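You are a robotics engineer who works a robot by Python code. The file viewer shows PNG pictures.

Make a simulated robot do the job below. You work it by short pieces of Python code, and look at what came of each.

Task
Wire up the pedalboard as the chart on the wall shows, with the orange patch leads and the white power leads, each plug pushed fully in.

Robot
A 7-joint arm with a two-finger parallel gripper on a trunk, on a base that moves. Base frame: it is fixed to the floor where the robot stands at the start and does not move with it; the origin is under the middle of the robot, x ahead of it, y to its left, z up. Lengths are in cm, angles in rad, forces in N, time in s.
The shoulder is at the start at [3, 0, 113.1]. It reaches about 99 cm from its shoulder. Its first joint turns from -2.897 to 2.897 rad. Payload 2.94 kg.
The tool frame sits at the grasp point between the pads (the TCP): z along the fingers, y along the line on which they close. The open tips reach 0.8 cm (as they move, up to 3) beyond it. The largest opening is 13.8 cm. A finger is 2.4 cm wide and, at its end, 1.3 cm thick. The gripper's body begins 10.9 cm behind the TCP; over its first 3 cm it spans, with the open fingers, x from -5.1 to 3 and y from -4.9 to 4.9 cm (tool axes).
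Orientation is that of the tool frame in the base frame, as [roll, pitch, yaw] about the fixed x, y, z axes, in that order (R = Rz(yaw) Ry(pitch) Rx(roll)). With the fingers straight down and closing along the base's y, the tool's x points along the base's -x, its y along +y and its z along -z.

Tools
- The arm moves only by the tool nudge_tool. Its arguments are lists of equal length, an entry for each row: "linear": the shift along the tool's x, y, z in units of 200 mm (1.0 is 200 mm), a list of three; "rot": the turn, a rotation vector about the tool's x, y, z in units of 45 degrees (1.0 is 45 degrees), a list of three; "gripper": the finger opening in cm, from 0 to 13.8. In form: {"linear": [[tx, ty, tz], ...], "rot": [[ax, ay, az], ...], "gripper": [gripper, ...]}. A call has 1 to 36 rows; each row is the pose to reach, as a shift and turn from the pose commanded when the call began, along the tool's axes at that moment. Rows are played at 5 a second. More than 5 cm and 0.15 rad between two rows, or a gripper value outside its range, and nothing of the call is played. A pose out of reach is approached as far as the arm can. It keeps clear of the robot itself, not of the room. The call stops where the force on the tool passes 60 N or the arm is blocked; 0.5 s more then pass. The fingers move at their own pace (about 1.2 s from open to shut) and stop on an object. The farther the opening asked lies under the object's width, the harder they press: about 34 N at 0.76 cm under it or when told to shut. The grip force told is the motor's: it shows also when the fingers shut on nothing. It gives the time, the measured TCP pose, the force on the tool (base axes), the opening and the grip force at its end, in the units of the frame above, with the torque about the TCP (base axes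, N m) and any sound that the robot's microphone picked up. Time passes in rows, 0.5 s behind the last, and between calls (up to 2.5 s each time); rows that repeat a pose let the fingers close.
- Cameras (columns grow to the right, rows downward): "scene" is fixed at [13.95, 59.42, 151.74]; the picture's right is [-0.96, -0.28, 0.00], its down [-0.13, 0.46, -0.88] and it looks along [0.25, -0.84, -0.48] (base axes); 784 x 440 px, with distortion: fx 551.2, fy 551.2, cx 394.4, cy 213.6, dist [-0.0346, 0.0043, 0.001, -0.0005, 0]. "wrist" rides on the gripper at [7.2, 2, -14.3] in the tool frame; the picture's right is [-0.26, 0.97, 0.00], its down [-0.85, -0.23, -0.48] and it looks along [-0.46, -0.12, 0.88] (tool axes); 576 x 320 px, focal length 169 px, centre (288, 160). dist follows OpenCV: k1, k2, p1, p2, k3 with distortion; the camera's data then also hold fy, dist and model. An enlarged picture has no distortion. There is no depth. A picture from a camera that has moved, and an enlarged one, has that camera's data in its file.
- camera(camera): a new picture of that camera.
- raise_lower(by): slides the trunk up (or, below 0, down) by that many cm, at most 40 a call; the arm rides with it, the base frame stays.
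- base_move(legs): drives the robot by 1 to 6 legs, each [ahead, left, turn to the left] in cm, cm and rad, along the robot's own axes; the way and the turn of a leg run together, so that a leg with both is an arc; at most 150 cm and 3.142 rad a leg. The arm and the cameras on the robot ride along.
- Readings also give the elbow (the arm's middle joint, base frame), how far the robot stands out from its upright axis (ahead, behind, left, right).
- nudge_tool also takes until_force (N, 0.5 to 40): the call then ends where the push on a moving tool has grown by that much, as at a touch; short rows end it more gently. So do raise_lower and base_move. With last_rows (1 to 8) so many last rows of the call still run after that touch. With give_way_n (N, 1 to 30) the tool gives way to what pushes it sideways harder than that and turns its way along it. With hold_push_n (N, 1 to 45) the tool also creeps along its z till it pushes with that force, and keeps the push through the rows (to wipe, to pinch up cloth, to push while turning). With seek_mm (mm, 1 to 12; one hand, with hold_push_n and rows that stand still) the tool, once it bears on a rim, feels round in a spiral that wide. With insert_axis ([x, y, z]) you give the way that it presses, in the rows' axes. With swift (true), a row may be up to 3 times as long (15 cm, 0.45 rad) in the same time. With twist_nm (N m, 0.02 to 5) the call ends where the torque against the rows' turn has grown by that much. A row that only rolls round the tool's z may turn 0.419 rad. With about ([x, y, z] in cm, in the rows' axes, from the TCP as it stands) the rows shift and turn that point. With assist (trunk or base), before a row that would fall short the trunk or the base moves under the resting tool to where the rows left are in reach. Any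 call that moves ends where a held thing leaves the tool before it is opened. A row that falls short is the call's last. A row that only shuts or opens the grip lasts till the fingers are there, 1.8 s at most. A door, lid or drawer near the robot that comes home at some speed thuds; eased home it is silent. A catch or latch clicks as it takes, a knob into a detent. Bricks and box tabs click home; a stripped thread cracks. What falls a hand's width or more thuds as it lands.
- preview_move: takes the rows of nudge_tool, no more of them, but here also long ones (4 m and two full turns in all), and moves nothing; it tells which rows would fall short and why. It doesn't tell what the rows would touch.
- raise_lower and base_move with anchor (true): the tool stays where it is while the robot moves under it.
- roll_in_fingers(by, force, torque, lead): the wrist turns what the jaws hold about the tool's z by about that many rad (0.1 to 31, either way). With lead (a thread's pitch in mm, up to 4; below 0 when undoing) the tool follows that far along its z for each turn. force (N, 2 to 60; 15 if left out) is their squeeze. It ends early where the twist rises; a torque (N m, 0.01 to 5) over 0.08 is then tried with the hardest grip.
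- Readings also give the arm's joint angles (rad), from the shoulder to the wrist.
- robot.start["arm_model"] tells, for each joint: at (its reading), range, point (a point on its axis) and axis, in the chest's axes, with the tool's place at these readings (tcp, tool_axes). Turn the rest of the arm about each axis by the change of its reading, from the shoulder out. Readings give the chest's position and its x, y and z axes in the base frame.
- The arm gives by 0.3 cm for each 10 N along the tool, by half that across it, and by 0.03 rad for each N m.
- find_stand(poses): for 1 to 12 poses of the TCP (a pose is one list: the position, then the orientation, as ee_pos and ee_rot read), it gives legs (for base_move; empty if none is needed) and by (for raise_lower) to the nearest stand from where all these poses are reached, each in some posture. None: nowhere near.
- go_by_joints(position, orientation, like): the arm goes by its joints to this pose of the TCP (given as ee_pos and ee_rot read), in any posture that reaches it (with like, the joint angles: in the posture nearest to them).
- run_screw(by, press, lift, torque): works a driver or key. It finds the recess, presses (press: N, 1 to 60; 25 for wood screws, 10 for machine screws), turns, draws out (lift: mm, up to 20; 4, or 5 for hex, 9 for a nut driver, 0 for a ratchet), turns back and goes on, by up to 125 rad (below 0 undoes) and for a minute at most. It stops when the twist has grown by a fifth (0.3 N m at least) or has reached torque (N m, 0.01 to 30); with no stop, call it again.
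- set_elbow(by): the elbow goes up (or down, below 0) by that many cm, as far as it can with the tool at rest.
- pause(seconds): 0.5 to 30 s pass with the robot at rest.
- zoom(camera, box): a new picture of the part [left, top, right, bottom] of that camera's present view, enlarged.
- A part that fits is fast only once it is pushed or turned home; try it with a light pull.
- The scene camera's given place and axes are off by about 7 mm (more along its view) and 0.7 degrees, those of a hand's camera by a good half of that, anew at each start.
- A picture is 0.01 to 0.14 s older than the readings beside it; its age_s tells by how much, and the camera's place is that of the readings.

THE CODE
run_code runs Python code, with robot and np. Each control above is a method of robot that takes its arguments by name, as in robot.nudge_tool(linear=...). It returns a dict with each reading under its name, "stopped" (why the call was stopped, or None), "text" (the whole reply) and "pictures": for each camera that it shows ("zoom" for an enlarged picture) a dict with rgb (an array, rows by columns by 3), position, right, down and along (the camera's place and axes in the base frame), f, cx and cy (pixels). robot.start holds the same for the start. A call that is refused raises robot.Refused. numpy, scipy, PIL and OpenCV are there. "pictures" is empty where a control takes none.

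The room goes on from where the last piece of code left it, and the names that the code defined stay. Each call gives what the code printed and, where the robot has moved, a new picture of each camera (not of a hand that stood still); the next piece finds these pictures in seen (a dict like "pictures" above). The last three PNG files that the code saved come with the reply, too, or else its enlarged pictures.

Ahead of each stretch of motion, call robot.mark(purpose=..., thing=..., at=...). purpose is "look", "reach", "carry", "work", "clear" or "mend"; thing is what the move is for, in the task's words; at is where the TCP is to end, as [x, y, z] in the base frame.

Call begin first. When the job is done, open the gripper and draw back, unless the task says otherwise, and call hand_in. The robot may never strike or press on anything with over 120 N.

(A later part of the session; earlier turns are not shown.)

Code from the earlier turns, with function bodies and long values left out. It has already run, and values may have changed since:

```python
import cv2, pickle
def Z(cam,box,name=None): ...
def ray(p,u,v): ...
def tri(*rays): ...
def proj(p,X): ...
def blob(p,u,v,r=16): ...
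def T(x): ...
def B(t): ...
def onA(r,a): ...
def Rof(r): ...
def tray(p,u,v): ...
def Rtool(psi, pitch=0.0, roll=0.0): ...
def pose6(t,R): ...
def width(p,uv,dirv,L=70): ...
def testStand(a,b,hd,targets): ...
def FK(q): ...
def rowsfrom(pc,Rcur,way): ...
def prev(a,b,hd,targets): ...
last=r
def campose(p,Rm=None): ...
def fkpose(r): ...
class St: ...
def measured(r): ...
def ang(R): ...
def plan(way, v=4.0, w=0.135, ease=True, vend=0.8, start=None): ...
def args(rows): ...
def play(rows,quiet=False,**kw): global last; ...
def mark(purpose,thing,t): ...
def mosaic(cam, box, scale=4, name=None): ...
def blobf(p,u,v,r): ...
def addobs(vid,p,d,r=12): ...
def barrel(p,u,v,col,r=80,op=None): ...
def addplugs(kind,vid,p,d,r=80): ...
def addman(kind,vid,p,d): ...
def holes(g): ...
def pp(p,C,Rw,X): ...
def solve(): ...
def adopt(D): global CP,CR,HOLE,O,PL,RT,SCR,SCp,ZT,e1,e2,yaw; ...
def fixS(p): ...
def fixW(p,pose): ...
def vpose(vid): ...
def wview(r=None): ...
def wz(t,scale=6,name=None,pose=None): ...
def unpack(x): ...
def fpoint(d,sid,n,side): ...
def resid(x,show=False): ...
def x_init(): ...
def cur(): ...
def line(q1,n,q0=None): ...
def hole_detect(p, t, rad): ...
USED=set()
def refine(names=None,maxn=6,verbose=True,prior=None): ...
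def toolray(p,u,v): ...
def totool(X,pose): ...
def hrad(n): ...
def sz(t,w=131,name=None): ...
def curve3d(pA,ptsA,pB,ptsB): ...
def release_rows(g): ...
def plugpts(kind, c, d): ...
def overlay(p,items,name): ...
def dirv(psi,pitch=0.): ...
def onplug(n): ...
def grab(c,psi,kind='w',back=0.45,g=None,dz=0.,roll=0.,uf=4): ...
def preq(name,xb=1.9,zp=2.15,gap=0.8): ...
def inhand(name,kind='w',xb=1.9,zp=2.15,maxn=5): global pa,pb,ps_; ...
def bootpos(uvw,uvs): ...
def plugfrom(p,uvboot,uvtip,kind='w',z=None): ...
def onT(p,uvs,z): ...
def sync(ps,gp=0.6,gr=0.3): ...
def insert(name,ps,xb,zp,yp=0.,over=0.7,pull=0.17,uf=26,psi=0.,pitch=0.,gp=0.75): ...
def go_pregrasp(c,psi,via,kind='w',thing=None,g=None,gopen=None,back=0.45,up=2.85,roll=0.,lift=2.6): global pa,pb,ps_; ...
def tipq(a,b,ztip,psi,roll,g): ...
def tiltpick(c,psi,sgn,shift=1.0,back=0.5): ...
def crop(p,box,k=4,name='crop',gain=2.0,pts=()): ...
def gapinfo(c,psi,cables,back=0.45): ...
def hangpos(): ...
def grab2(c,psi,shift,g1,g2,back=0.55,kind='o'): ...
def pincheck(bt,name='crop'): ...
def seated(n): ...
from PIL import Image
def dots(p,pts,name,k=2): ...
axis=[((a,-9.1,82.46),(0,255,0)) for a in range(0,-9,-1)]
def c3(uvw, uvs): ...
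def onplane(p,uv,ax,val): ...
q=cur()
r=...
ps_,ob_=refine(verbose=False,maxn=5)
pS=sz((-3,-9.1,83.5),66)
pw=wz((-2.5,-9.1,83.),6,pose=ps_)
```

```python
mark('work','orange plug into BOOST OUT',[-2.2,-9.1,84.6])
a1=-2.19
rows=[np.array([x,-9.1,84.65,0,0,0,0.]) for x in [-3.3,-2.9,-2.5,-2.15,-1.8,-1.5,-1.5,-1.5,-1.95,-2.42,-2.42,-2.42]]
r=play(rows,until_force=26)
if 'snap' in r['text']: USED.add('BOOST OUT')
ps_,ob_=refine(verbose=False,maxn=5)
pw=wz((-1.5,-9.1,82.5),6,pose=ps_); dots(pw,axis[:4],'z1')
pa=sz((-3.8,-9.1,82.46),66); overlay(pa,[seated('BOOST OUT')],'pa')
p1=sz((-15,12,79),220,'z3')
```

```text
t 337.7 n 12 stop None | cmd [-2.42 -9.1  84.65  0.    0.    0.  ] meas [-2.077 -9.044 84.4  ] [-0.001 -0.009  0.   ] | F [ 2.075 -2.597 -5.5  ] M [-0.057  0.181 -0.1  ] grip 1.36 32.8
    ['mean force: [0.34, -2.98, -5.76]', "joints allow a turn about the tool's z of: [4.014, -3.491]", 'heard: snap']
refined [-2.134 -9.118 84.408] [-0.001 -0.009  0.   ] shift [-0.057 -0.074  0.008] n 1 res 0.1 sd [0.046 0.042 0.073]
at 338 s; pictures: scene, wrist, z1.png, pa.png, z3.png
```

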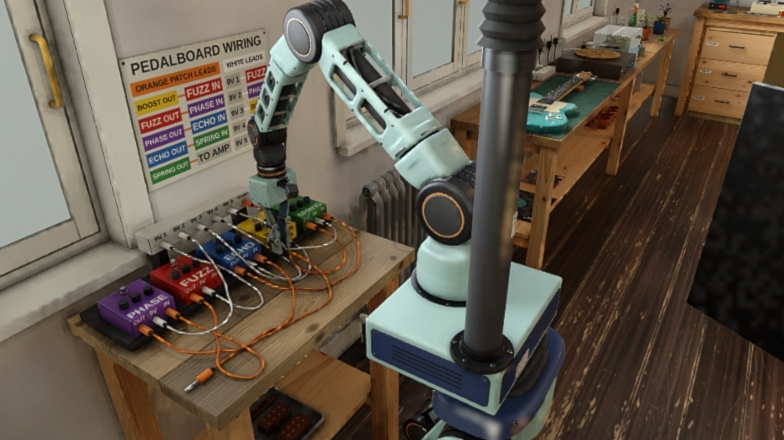

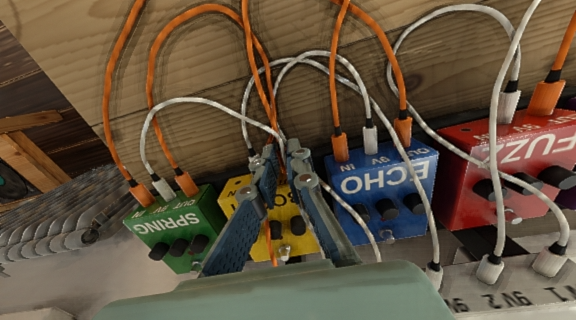

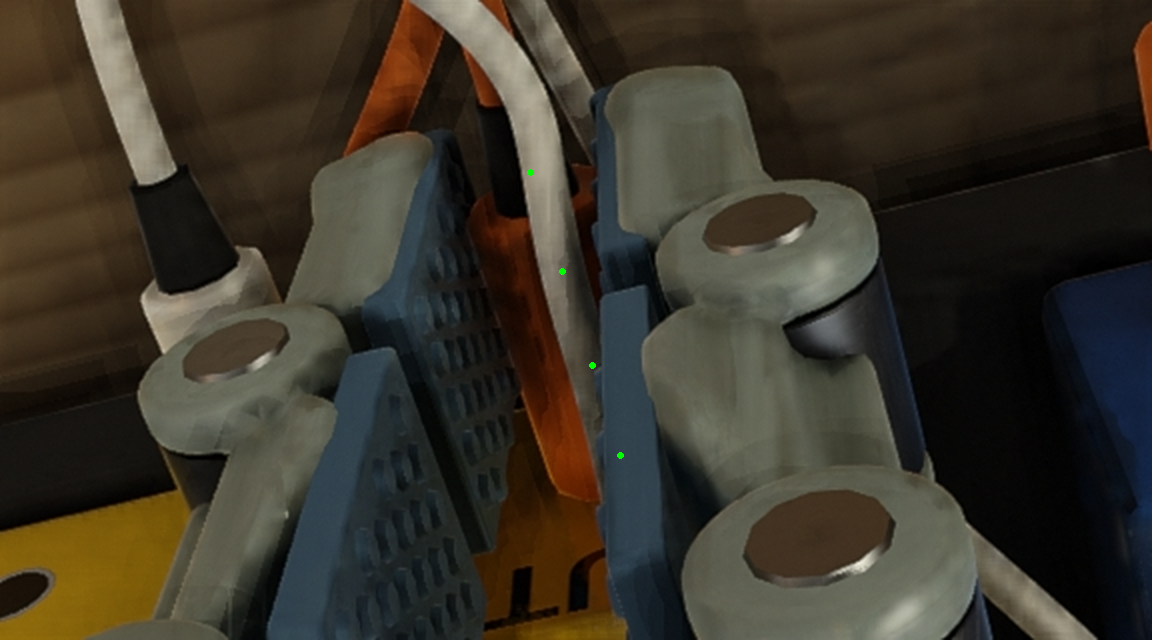

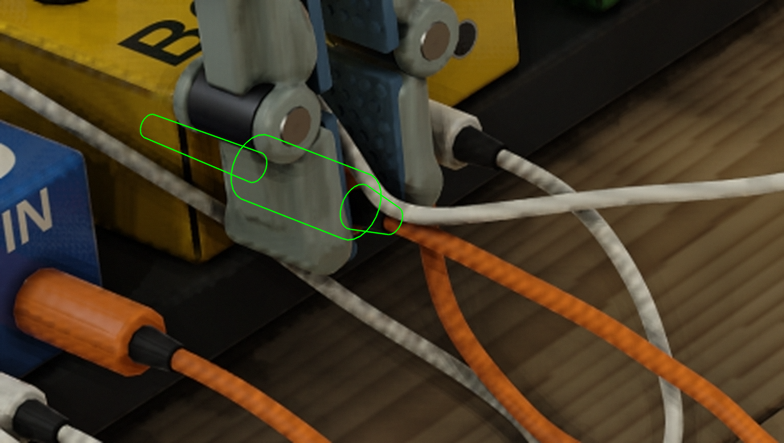

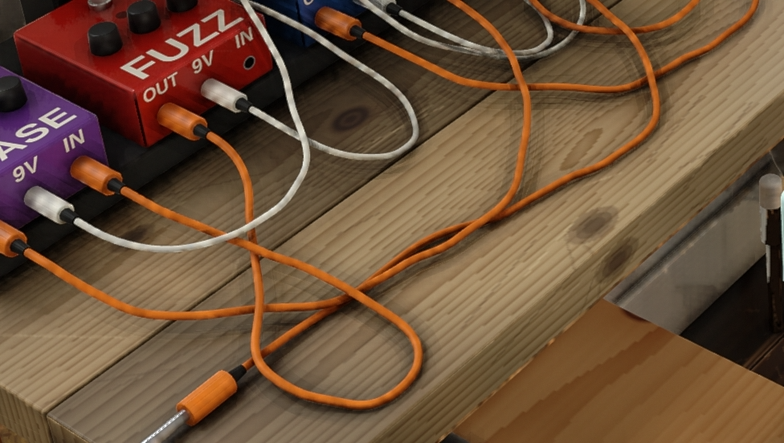

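```python
pa=sz((-17.1,27,79),66,'z1')
```

```text
at 338 s; pictures: z1.png
```

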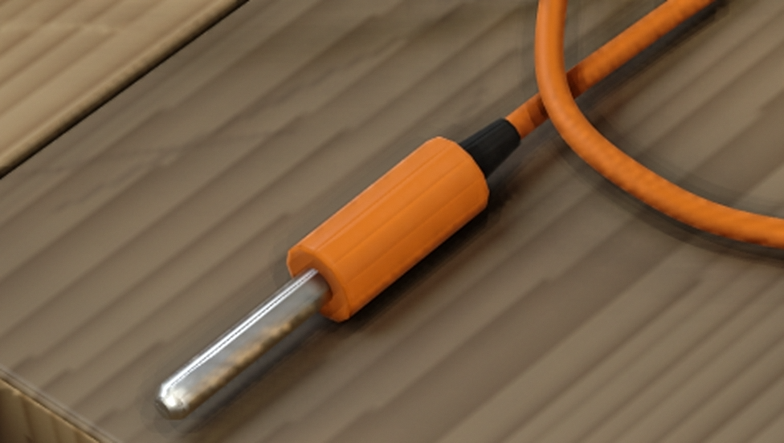

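```python
onplaneT=onplane
def onplane(r_,ax,val):
    o,d=r_; return o+d*(val-o[ax])/d[ax]
c,psi=plugfrom(pa,(513,131),(168,406),'o')
overlay(pa,[('o',B(c),dirv(psi))],'pa')
d=np.array([np.cos(psi),np.sin(psi)]); e=c[:2]-0.7*d
q=cur()
way=[(q[0]-0.3,q[1],q[2]+4.5,0,0,0,1.9),(-7,-4,92,0.3,0,0,2),(-14,14,91.5,1.1,0,0,2),(-17,24.5,87.5,psi-0.05,0,0,2),(e[0],e[1],ZT+2.76+2.85,psi,0,0,2)]
print(robot.preview_move(**args(plan(way)))['text'])
```

```text
plug [-17.202  27.284  79.001] psi 1.598 len 6.71
every row is in reach
at 338 s; pictures: scene, wrist, pa.png
```

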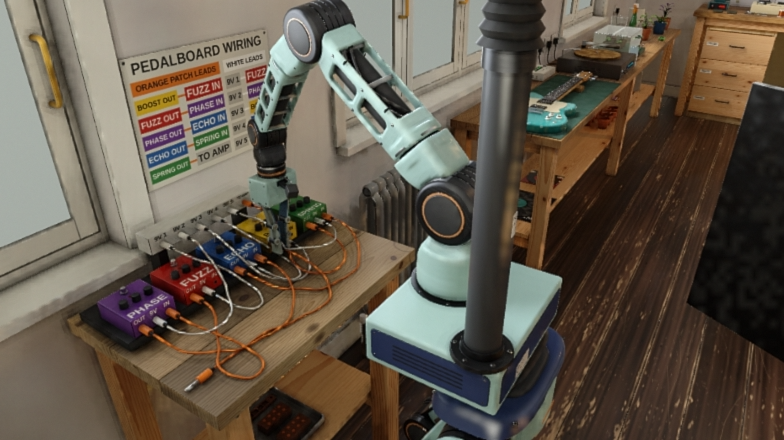

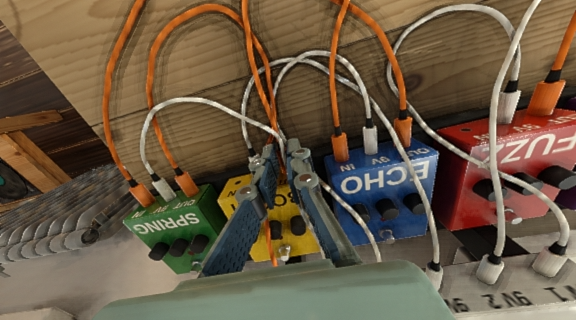

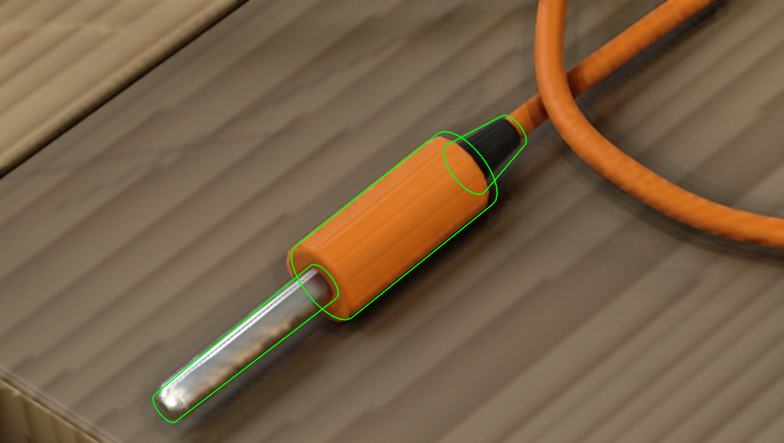

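```python
c=c+np.array([0,0.08,0])
go_pregrasp(c,psi,[(-7,-4,92,0.3),(-14,14,91.5,1.1),(-17,24.5,87.5,psi-0.05)],kind='o',g=2.0,gopen=1.86,back=0.7,lift=4.5)
print(T(ps_[0]),T(measured(last)[0]))
pa=sz((-3.8,-9.1,82.46),66); overlay(pa,[seated('BOOST OUT')],'pa')
```

```text
t 342.2 n 17 stop None | cmd [-17.183  26.664  83.911   1.598   0.      0.   ] meas [-17.086  26.752  83.7  ] [ 1.596 -0.001  0.005] | F [-0.406  0.292  0.2  ] M [ 0.002 -0.041  0.01 ] grip 1.93 0.1
    ["joints allow a turn about the tool's z of: [4.887, -2.967]"]
refined [-17.086  26.752  83.7  ] [ 1.596 -0.001  0.005] shift [0. 0. 0.] n 0 res 0 sd [0.09 0.09 0.09]
[-17.086  26.752  83.7  ] [-17.086  26.752  83.7  ]
at 342 s; pictures: scene, wrist, pb.png, pa.png
```

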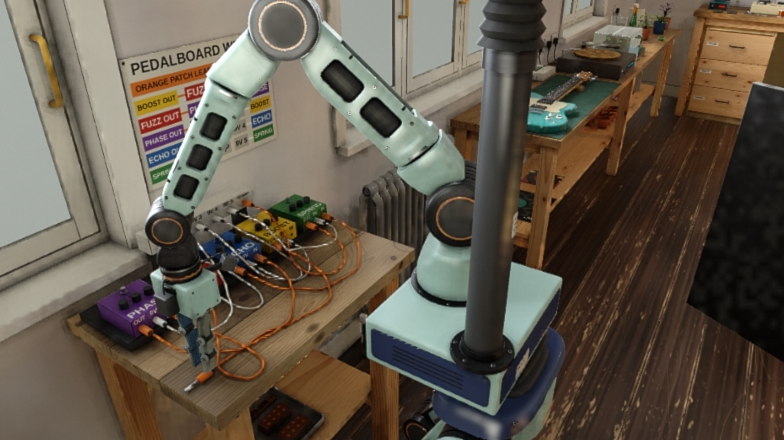

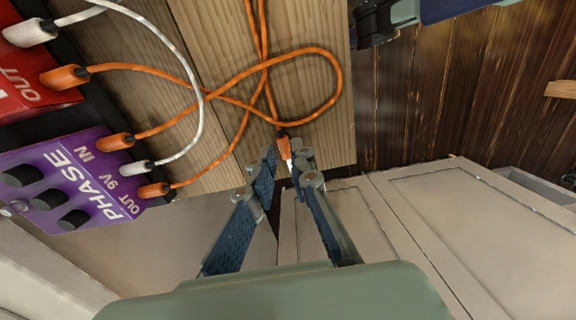

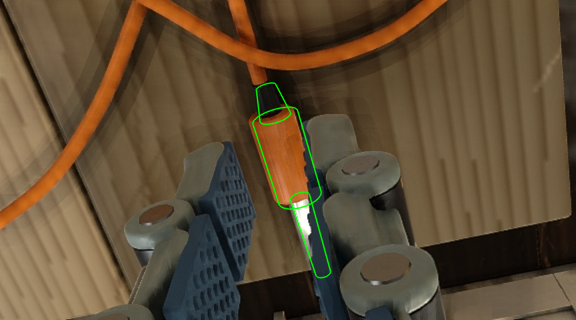

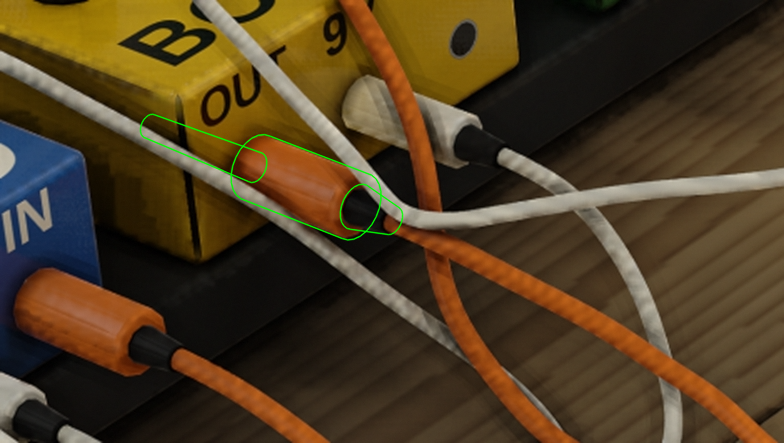

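```python
sync(ps_,0.5)
c2=c+np.array([0.1,-0.08,0])
e=c2[:2]-1.15*np.array([np.cos(psi),np.sin(psi)])
way=[(e[0]-1.2,e[1]+0.1,82.4,psi,0,0,0),(-24,25.6,83.4,1.5,0,0,0),(-29.5,21.5,86,1.3,0,0,0),(-29.5,16.5,92,0.95,0,0,0),(-25,13,98,0.55,0,0,0)]
st=np.array([e[0],e[1],81.03,psi,0,0,0])
print(robot.preview_move(**args([st]+list(plan(way,v=3.0,start=st))))['text'])
ok=grab(c2,psi,'o',back=1.15,dz=-0.03)
print(ok)
if ok:
    mark('carry','orange plug to FUZZ IN',way[-1][:3])
    r=play(plan(way,v=3.0))
    p1=sz((-17,10,82),260,'z1')
```

```text
every row is in reach
t 343.9 n 6 stop None | cmd [-17.071  26.134  81.031   1.598   0.      0.   ] meas [-17.025  26.226  81.   ] [1.596 0.001 0.007] | F [ 0.101  0.346 -0.2  ] M [ 0.047 -0.017  0.04 ] grip 1.93 0.0
    ["joints allow a turn about the tool's z of: [4.887, -2.967]"]
grip 1.34 34.0 F [-0.526  0.673  0.1  ]
True
t 347.7 n 13 stop None | cmd [-25.    13.    98.     0.55   0.     0.  ] meas [-24.827  12.965  98.15 ] [ 0.552 -0.002  0.001] | F [0.161 0.155 0.5  ] M [ 0.012 -0.038  0.   ] grip 1.34 34.7
    ["joints allow a turn about the tool's z of: [3.142, -2.793]"]
at 348 s; pictures: scene, wrist, z1.png
```

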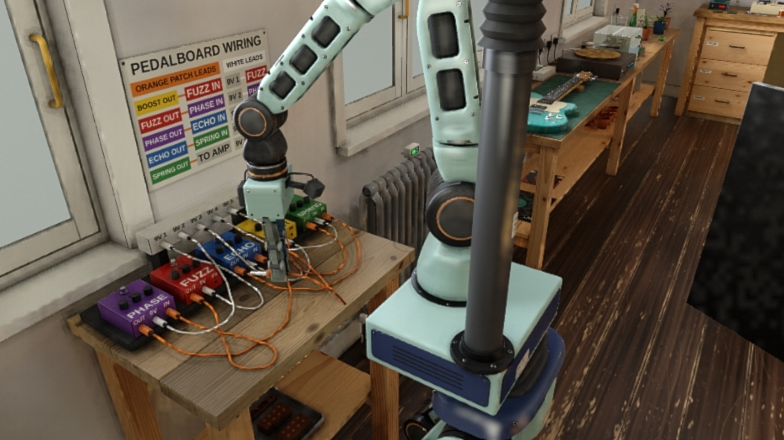

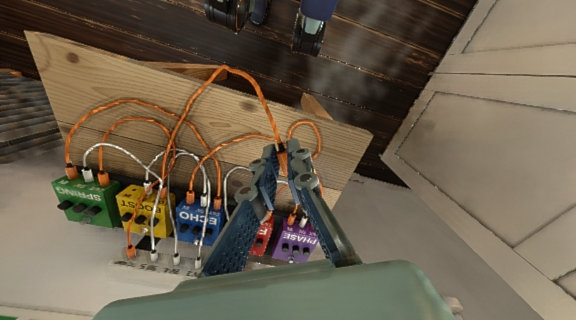

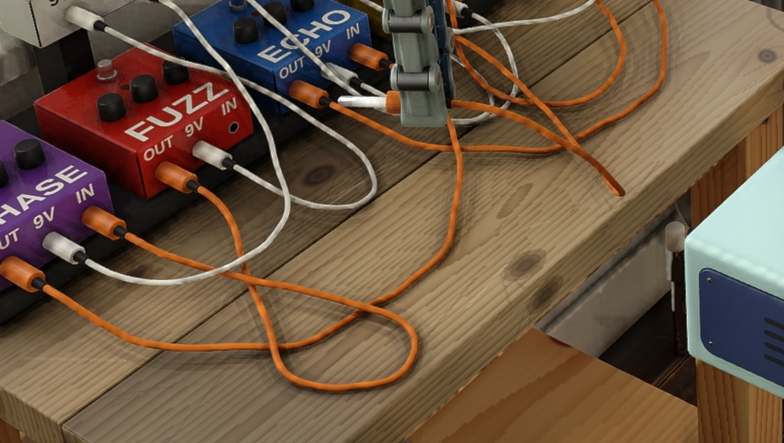

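```python
mark('carry','orange plug to FUZZ IN',[-13.5,9.1,85.2])
way=[(-20,10.3,94,0.2,0,0,0),(-16.5,9.2,88.3,0,0,0,0),(-13.5,9.1,85.3,0,0,0,0)]
r=play(plan(way,v=3.0))
inhand('FUZZ IN','o',1.22,2.05)
h=HOLE['FUZZ IN']; print(h)
axis=[((a,h[1],h[2]),(0,255,0)) for a in range(0,-9,-1)]
pw=wz((-3,10,83),5,pose=ps_); pS=sz((-3.5,10,82.5),90)
dots(pw,axis,'z1'); dots(pS,axis,'z2')
Image.fromarray(np.vstack([cv2.resize(np.array(Image.open('pa.png')),(784,443)),cv2.resize(np.array(Image.open('pb.png')),(784,436))])).save('z3.png')
```

```text
t 349.7 n 8 stop None | cmd [-13.5   9.1  85.3   0.    0.    0. ] meas [-13.23    9.023  85.23 ] [ 0.001 -0.005 -0.003] | F [ 0.185 -0.256 -1.   ] M [ 0.007  0.013 -0.02 ] grip 1.34 33.6
    ["joints allow a turn about the tool's z of: [3.84, -4.189]"]
refined [-13.279   9.143  85.394] [ 0.001 -0.004 -0.003] shift [-0.05   0.121  0.164] n 2 res 0.5 sd [0.041 0.026 0.043]
pred scene [396.23  219.585] wrist [288.713 161.542]
[-0.     9.096 82.462]
at 350 s; pictures: scene, wrist, z1.png, z2.png, z3.png
```

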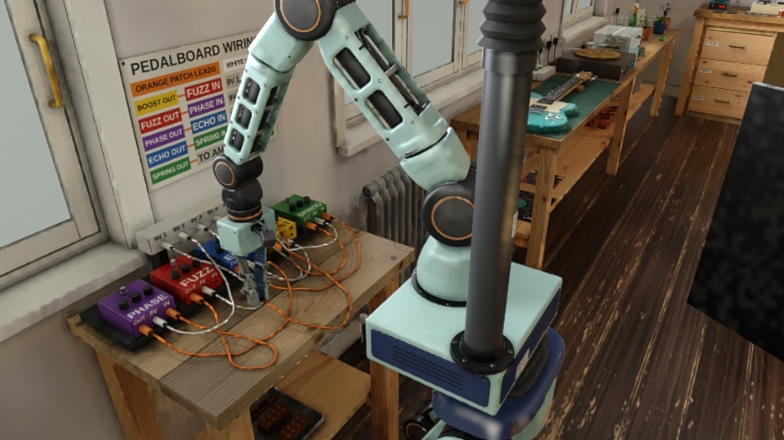

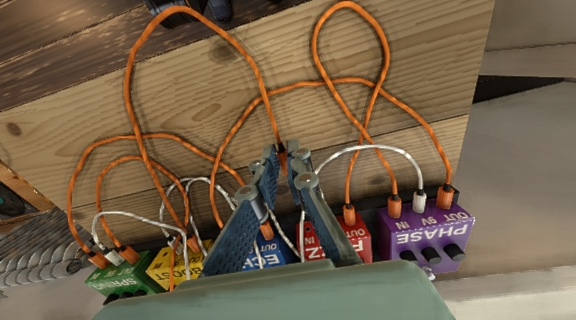

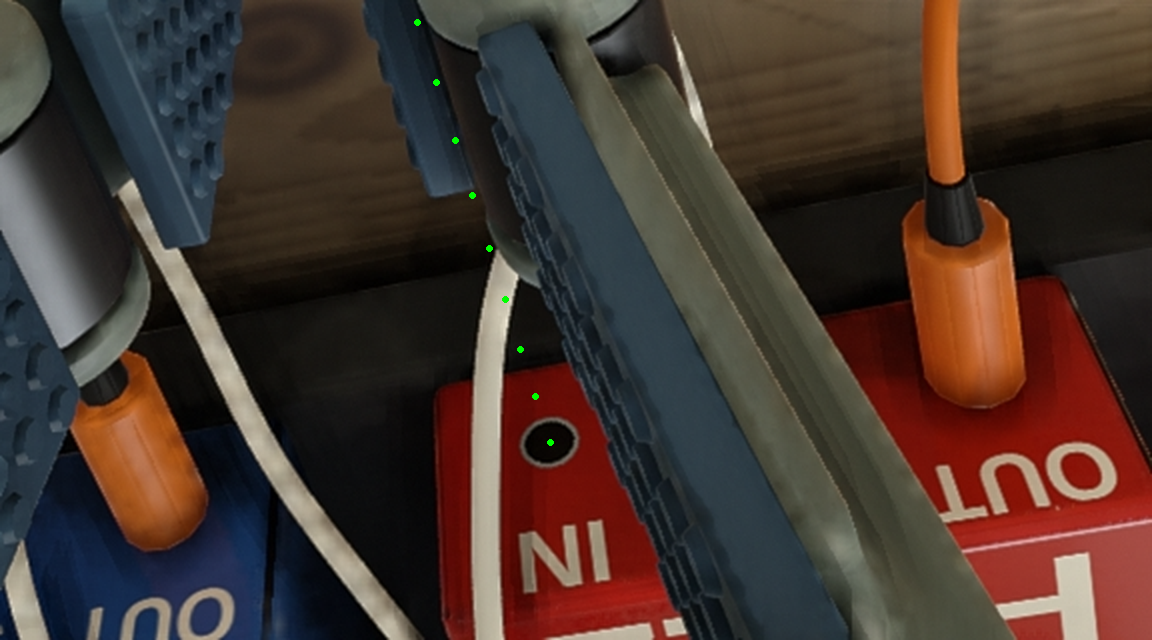

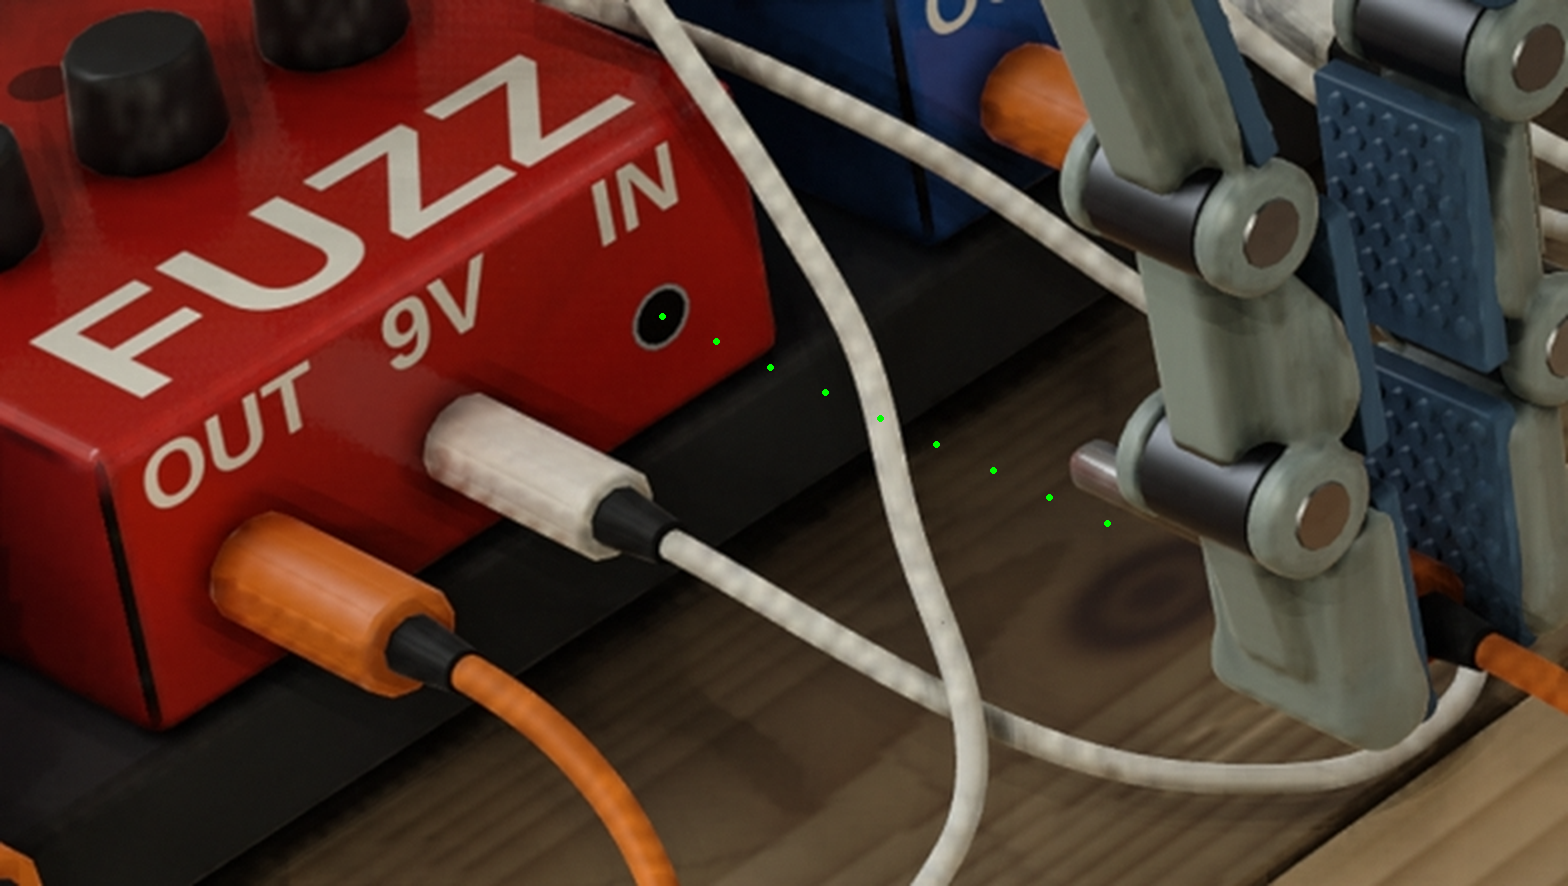

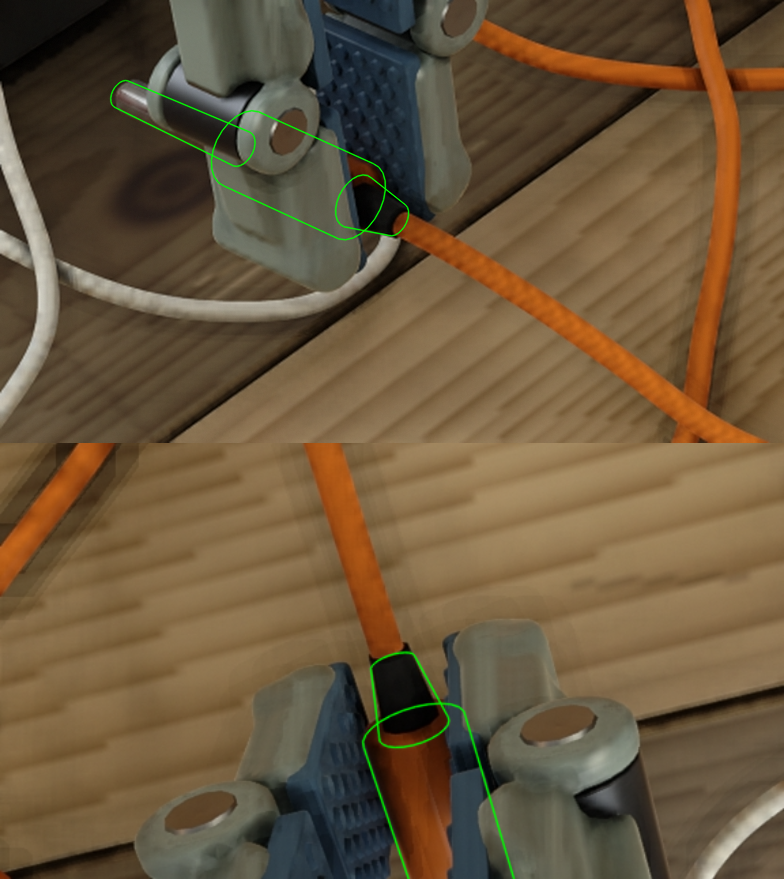

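```python
bt=bootpos((287,156),(399,224))
c3([(490,630),(487,540),(485,450),(490,350),(505,262)],[(650,10),(720,115),(790,215),(850,320),(880,410),(910,530),(945,630),(968,720),(968,800),(935,880)])
pw2=wz((-7,14,83),4,pose=ps_); pS2=sz((-7,14,82.5),110)
dots(pw2,axis,'z1'); dots(pS2,axis,'z2')
```

```text
boot in tool [ 1.291 -0.002  2.117] miss 0.013
[-0.176  8.036 85.387] 0.004
[-1.254  8.278 84.842] 0.006
[-2.3    8.528 84.3  ] 0.001
[-3.443  8.899 83.699] 0.001
[-4.32   9.346 83.083] 0.002
at 350 s; pictures: z1.png, z2.png
```

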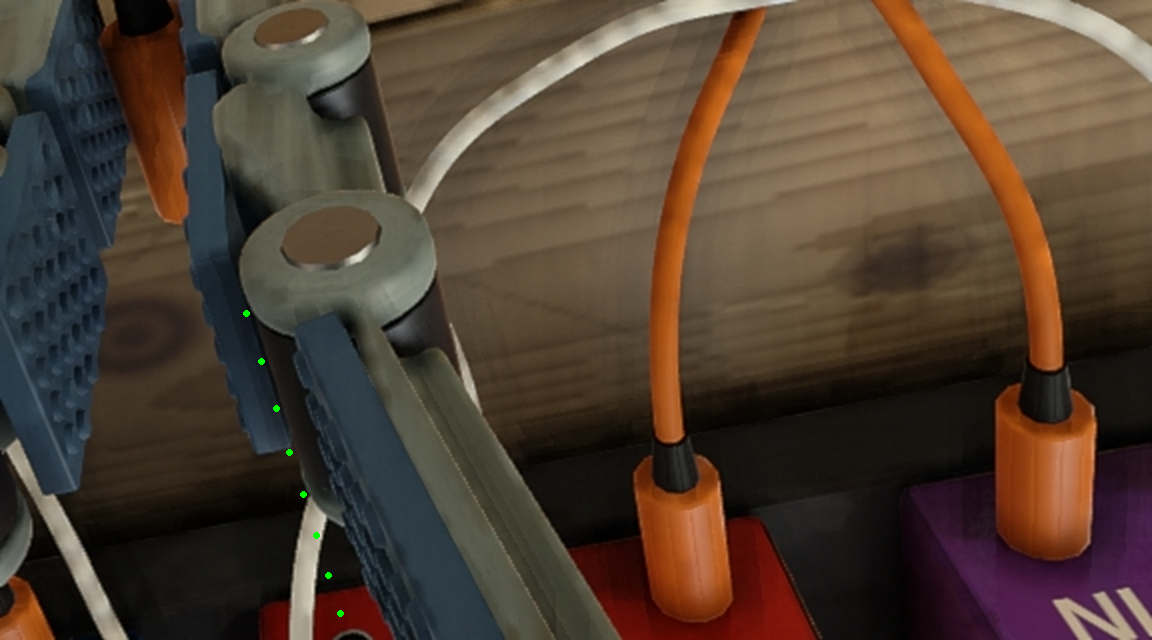

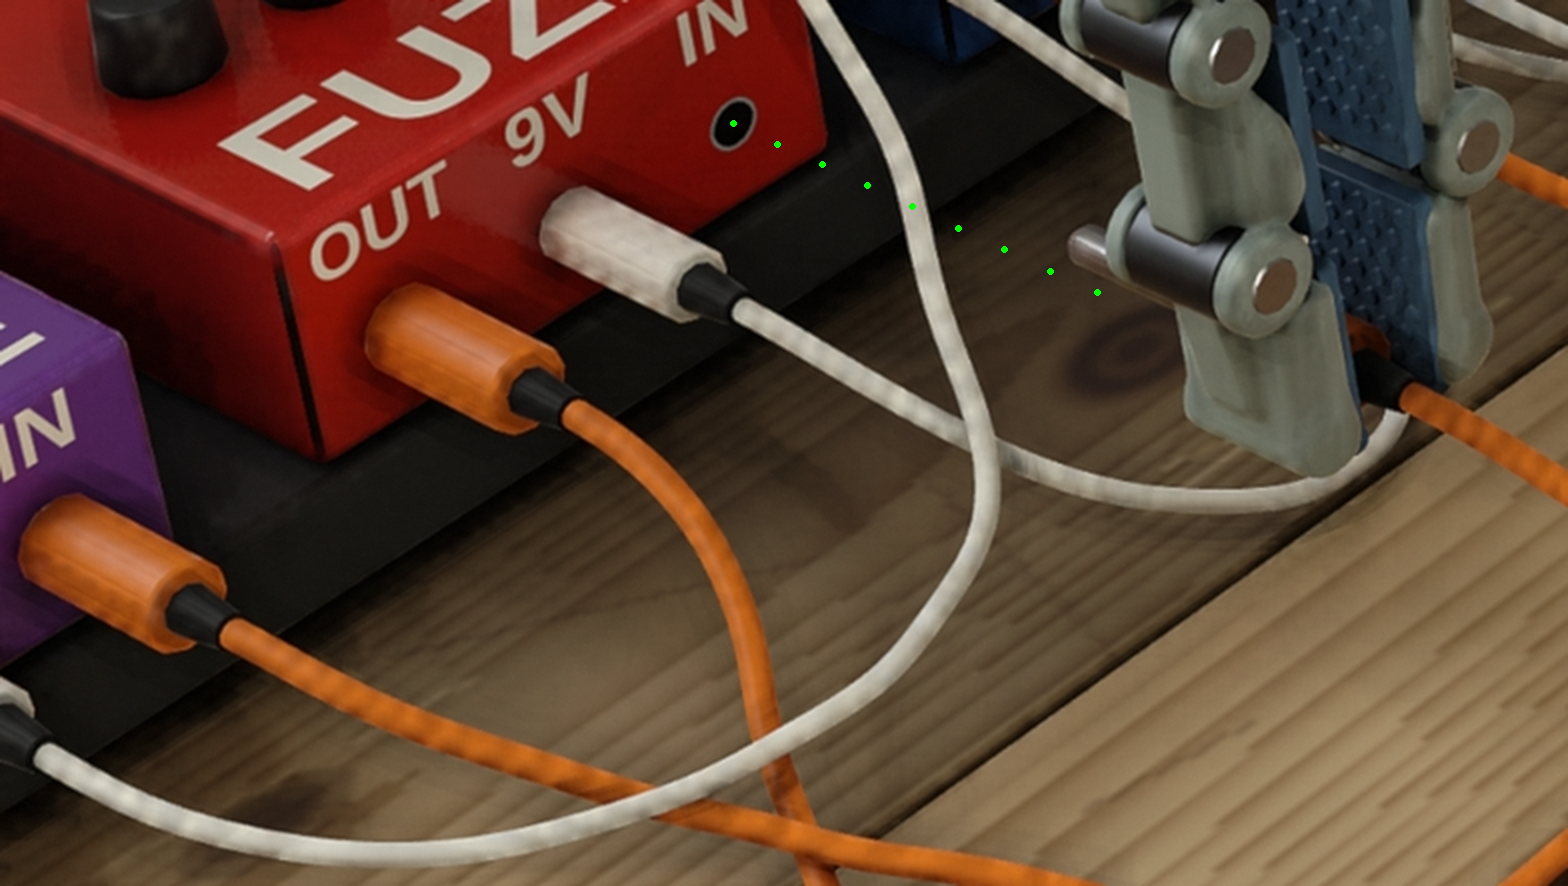

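```python
print('9V1'); c3([(400,632),(330,545),(270,465),(215,355),(175,270),(125,190)],[(560,0),(700,40),(800,92),(900,137),(1000,195),(1140,290),(1250,380)])
pw_,pS_=pw,pS; pw,pS=pw2,pS2
print('9V2'); c3([(415,203),(460,138),(520,92),(600,42),(680,12)],[(915,210),(940,320),(975,410),(987,490),(965,570),(920,640),(860,695),(770,748),(650,803)])
pw,pS=pw_,pS_
for uv in [(880,410),(910,530),(945,630),(968,720)]:
    print(uv,[onplaneT(pS,np.array(uv)/2,2,z).round(2) for z in (83,82.6,82.2)])
```

```text
9V1
[ 0.723  6.579 84.571] 0.004
[-0.077  5.756 83.615] 0.0
[-0.924  5.055 82.761] 0.005
[-2.407  4.6   81.905] 0.001
[-3.448  4.228 81.107] 0.006
[-3.905  3.405 79.667] 0.004
9V2
[-4.576 12.128 75.31 ] 0.001
[-9.286 13.007 80.796] 0.001
[-10.523  13.937  81.912] 0.001
[-10.536  15.355  80.995] 0.0
[-10.798  16.552  81.12 ] 0.0
(880, 410) [array([-4.49,  9.45, 83.  ]), array([-4.02,  9.1 , 82.6 ]), array([-3.54,  8.75, 82.2 ])]
(910, 530) [array([-6.7 , 10.96, 83.  ]), array([-6.23, 10.61, 82.6 ]), array([-5.77, 10.27, 82.2 ])]
(945, 630) [array([-8.57, 12.1 , 83.  ]), array([-8.12, 11.77, 82.6 ]), array([-7.67, 11.43, 82.2 ])]
(968, 720) [array([-10.13,  13.16,  83.  ]), array([-9.68, 12.83, 82.6 ]), array([-9.24, 12.5 , 82.2 ])]
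at 350 s; pictures: none, as the robot has not moved
```

```python
sync(ps_,0.6)
xb=1.29; zp=2.10
q=preq('FUZZ IN',xb,zp,gap=0.55); print(q)
way=[(-10.5,7.7,84.4,0,0,0,0),(-7.6,7.2,83.95,0,0,0,0),(-6.2,7.35,83.9,0,0,0,0),(-6.0,8.2,84.2,0,0,0,0),tuple(q)]
mark('carry','orange plug to FUZZ IN',q[:3])
r=play(plan(way,v=1.0,ease=False),until_force=8)
inhand('FUZZ IN','o',xb,zp)
pw=wz((-2,9.5,82.5),6,pose=ps_); dots(pw,axis[:1],'z1')
pS=sz((-3,9.5,82.5),66); dots(pS,axis[:1],'z2')
Image.fromarray(np.vstack([cv2.resize(np.array(Image.open('pa.png')),(784,443)),cv2.resize(np.array(Image.open('pb.png')),(784,436))])).save('z3.png')
```

```text
[-5.97   9.096 84.562  0.     0.     0.     0.   ]
t 353.9 n 10 stop None | cmd [-5.97   9.096 84.562  0.     0.     0.   ] meas [-6.066  9.043 84.5  ] [-0.001  0.002 -0.001] | F [-0.131 -0.251  0.3  ] M [ 0.013 -0.007  0.   ] grip 1.34 34.0
    ["joints allow a turn about the tool's z of: [3.665, -4.014]"]
refined [-6.07   9.044 84.494] [-0.001  0.002 -0.001] shift [-0.004  0.001 -0.006] n 1 res 0.0 sd [0.053 0.075 0.055]
pred scene [398.276 219.362] wrist [287.701 162.827]
at 354 s; pictures: scene, wrist, z1.png, z2.png, z3.png
```

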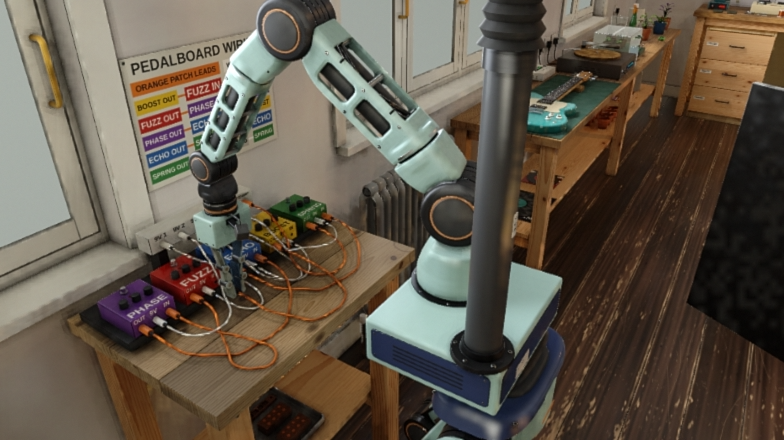

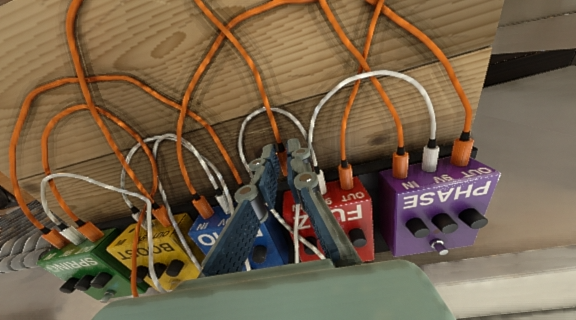

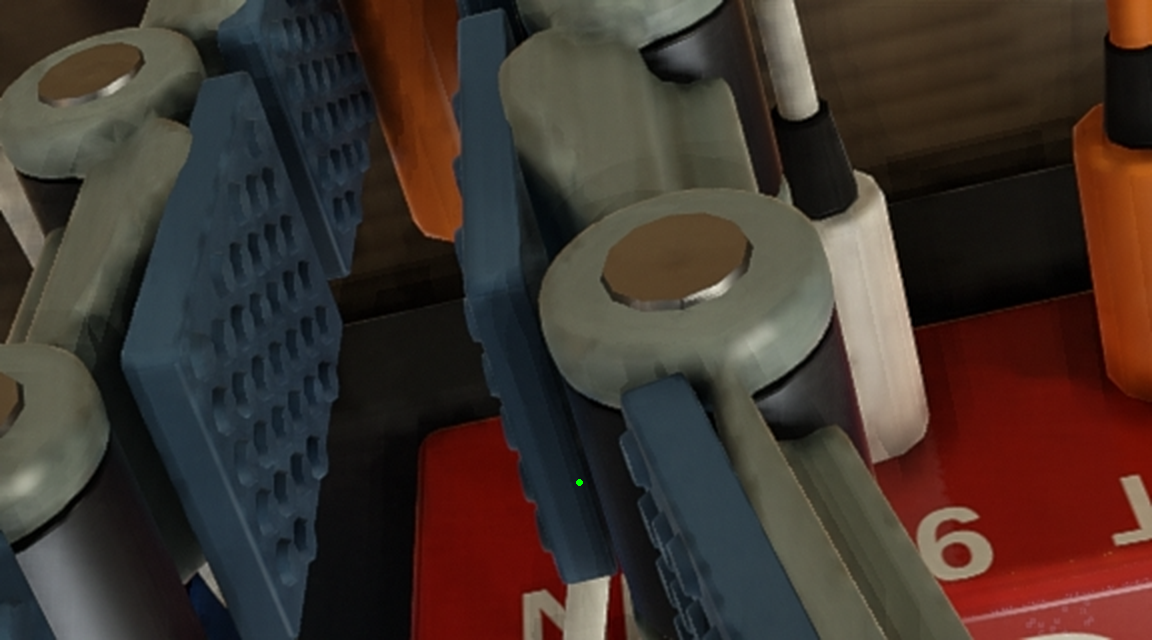

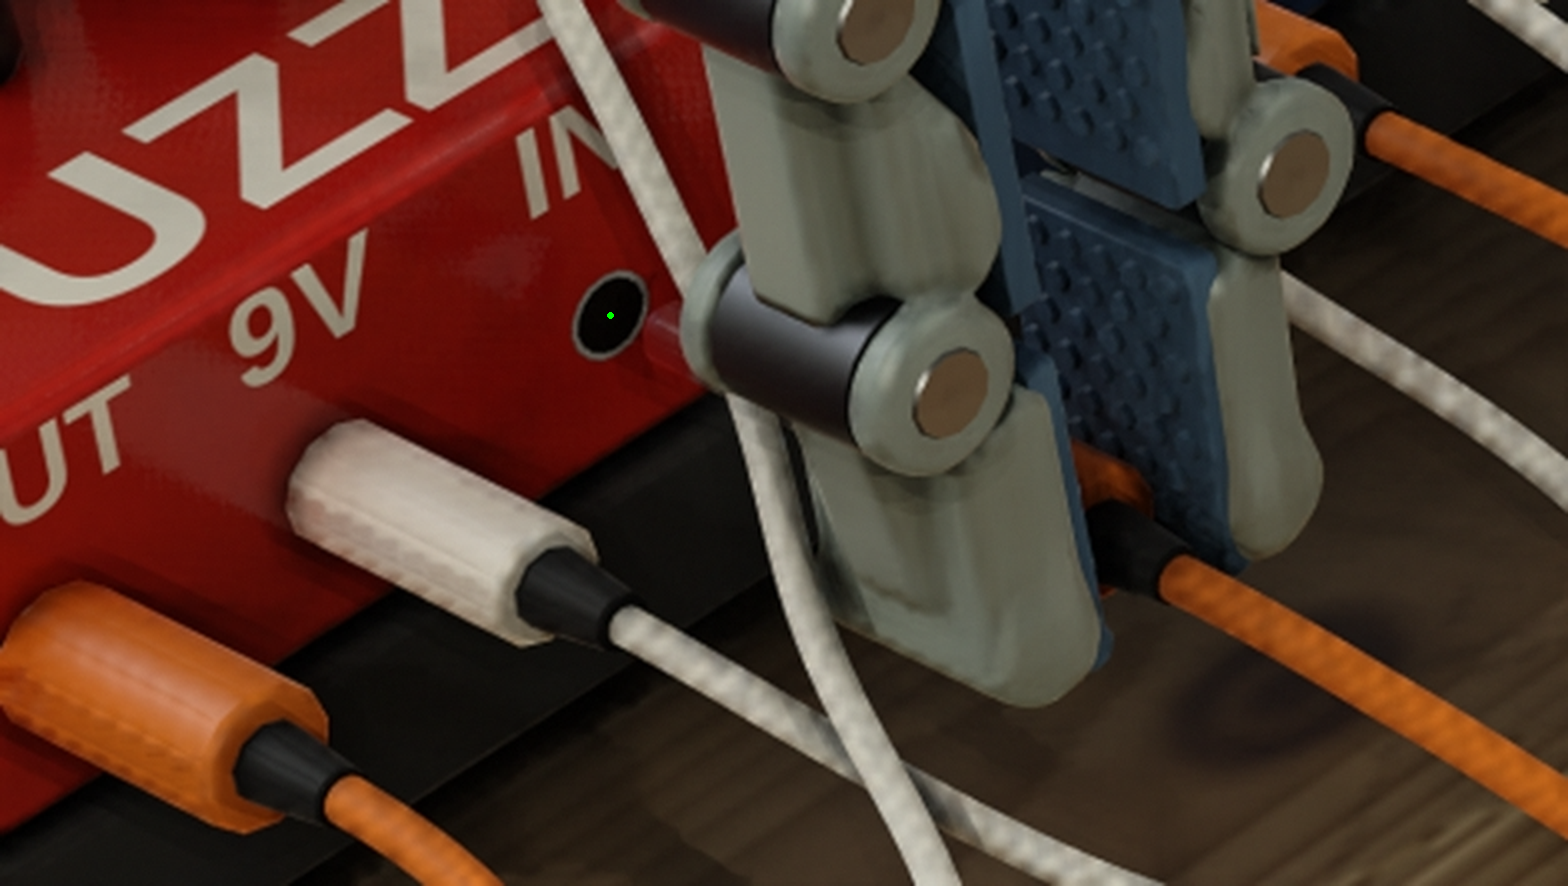

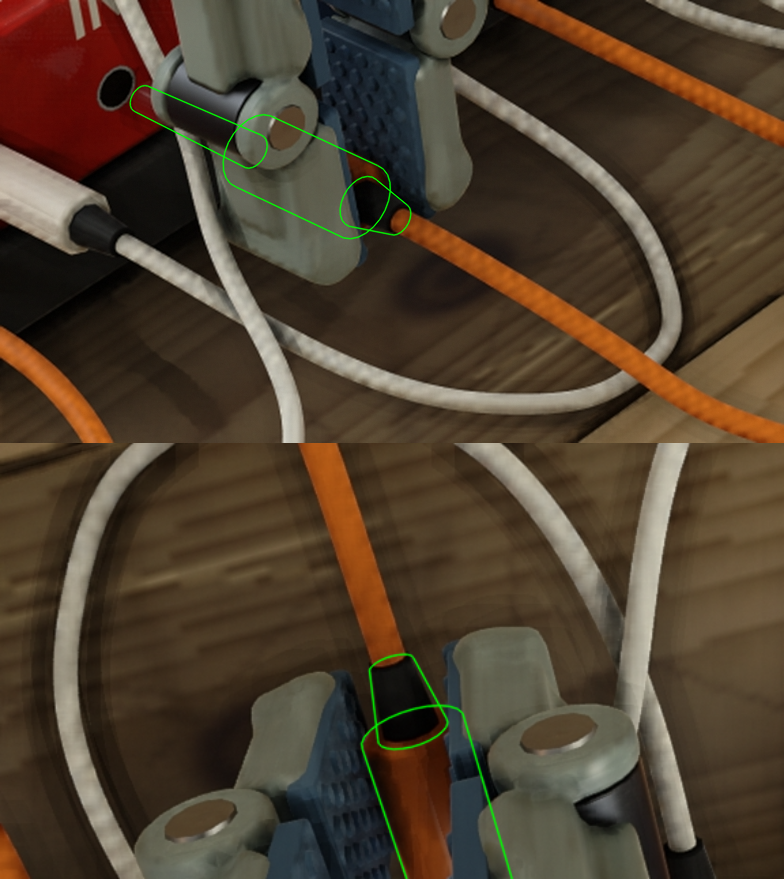

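```python
r=insert('FUZZ IN',ps_,xb,zp,gp=0.7,pull=0.2)
ps_,ob_=refine(verbose=False,maxn=5)
pw=wz((-1.5,9.1,82.5),6,pose=ps_); dots(pw,axis[:1],'z1')
pa=sz((-3.8,9.1,82.46),66); overlay(pa,[seated('FUZZ IN')],'pa')
```

```text
t 357.5 n 17 stop None | cmd [-2.67   9.096 84.562  0.     0.     0.   ] meas [-2.448  9.006 84.47 ] [0.001 0.004 0.002] | F [ 3.723 -0.506 -5.2  ] M [0.05  0.141 0.01 ] grip 1.34 33.4
    ['mean force: [3.84, -0.6, -5.41]', "joints allow a turn about the tool's z of: [3.665, -3.84]", 'heard: snap']
expected TCP a -2.4700000000000095
refined [-2.448  9.006 84.47 ] [0.001 0.004 0.002] shift [0. 0. 0.] n 0 res 0 sd [0.09 0.09 0.09]
at 358 s; pictures: scene, wrist, z1.png, pa.png
```

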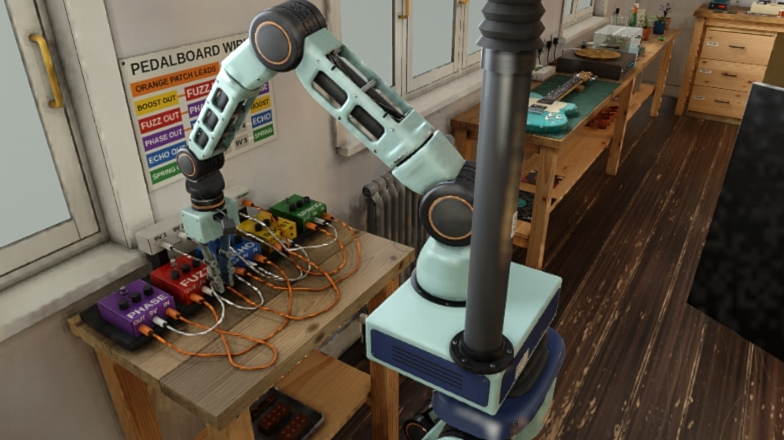

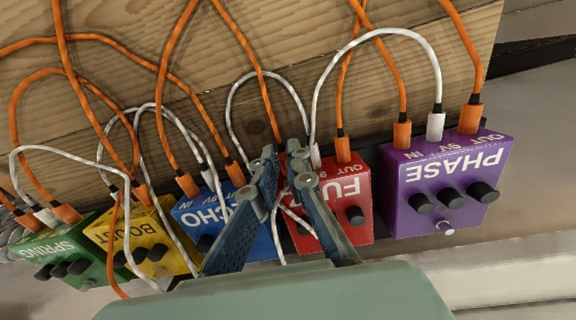

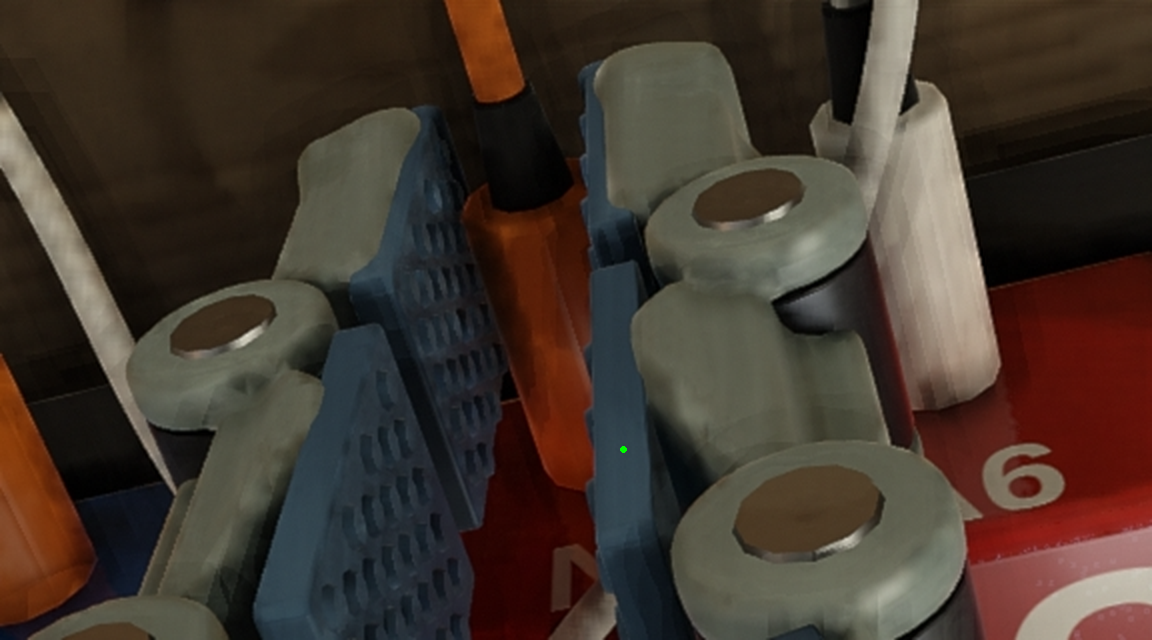

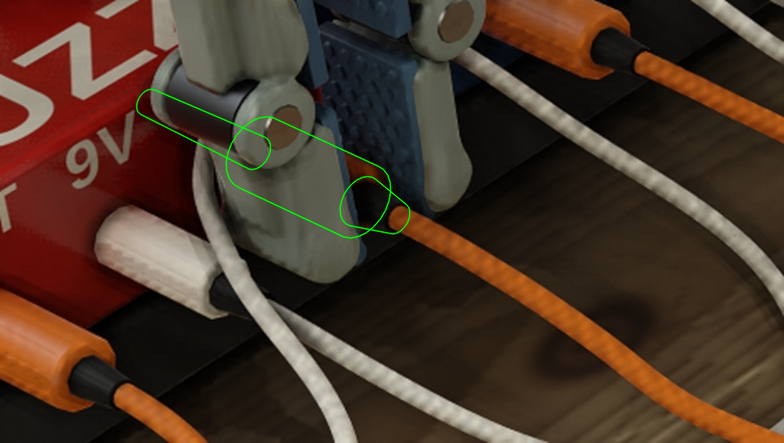

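```python
q=cur(); q[6]=1.82
way=[(q[0]-1.6,q[1],q[2]+0.9,0,0,0,1.82),(q[0]-3.2,q[1]-0.1,q[2]+4.5,0,0,0,1.9),(-11,6,96,0,0,0,4.5),(-20,-2,106,0,0,0,8)]
rows=plan(way,start=q)
print(robot.preview_move(**args([q]+list(rows)))['text'])
mark('clear','orange patch lead',way[-1][:3])
r=play([q],quiet=True)
r=play(rows)
names=[n for n in HOLE if n!='BOOST IN']; print(names, len(USED))
tiles=[]
for n in names:
    h=HOLE[n]; p=sz((h[0]-1.8,h[1],h[2]+0.3),56); overlay(p,[seated(n)],'tmp')
    im=np.array(Image.open('tmp.png'))[40:400,150:630].copy(); cv2.putText(im,n,(5,25),cv2.FONT_HERSHEY_SIMPLEX,0.8,(255,255,0),2); tiles.append(im)
while len(tiles)%12: tiles.append(np.zeros_like(tiles[0]))
for k in range(len(tiles)//12):
    t=tiles[12*k:12*k+12]; Image.fromarray(np.vstack([np.hstack(t[4*i:4*i+4]) for i in range(3)])).save('all%d.png'%k)
p=sz((-5,0,83),330); Image.fromarray(p['rgb']).resize((1568,880),Image.LANCZOS).save('z3.png')
```

```text
every row is in reach
t 361.3 n 10 stop None | cmd [-20.  -2. 106.   0.   0.   0.] meas [-19.911  -2.167 106.06 ] [0.002 0.006 0.004] | F [-0.692  0.202  0.4  ] M [-0.013 -0.025 -0.01 ] grip 8.03 0.0
    ["joints allow a turn about the tool's z of: [2.967, -2.793]"]
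['PHASE OUT', 'PHASE 9V', 'PHASE IN', 'FUZZ OUT', 'FUZZ 9V', 'FUZZ IN', 'ECHO OUT', 'ECHO 9V', 'ECHO IN', 'BOOST OUT', 'BOOST 9V', 'SPRING OUT', 'SPRING 9V', 'SPRING IN', '9V1', '9V2', '9V3', '9V4', '9V5', 'AMP'] 20
at 361 s; pictures: scene, wrist, all0.png, all1.png, z3.png
```

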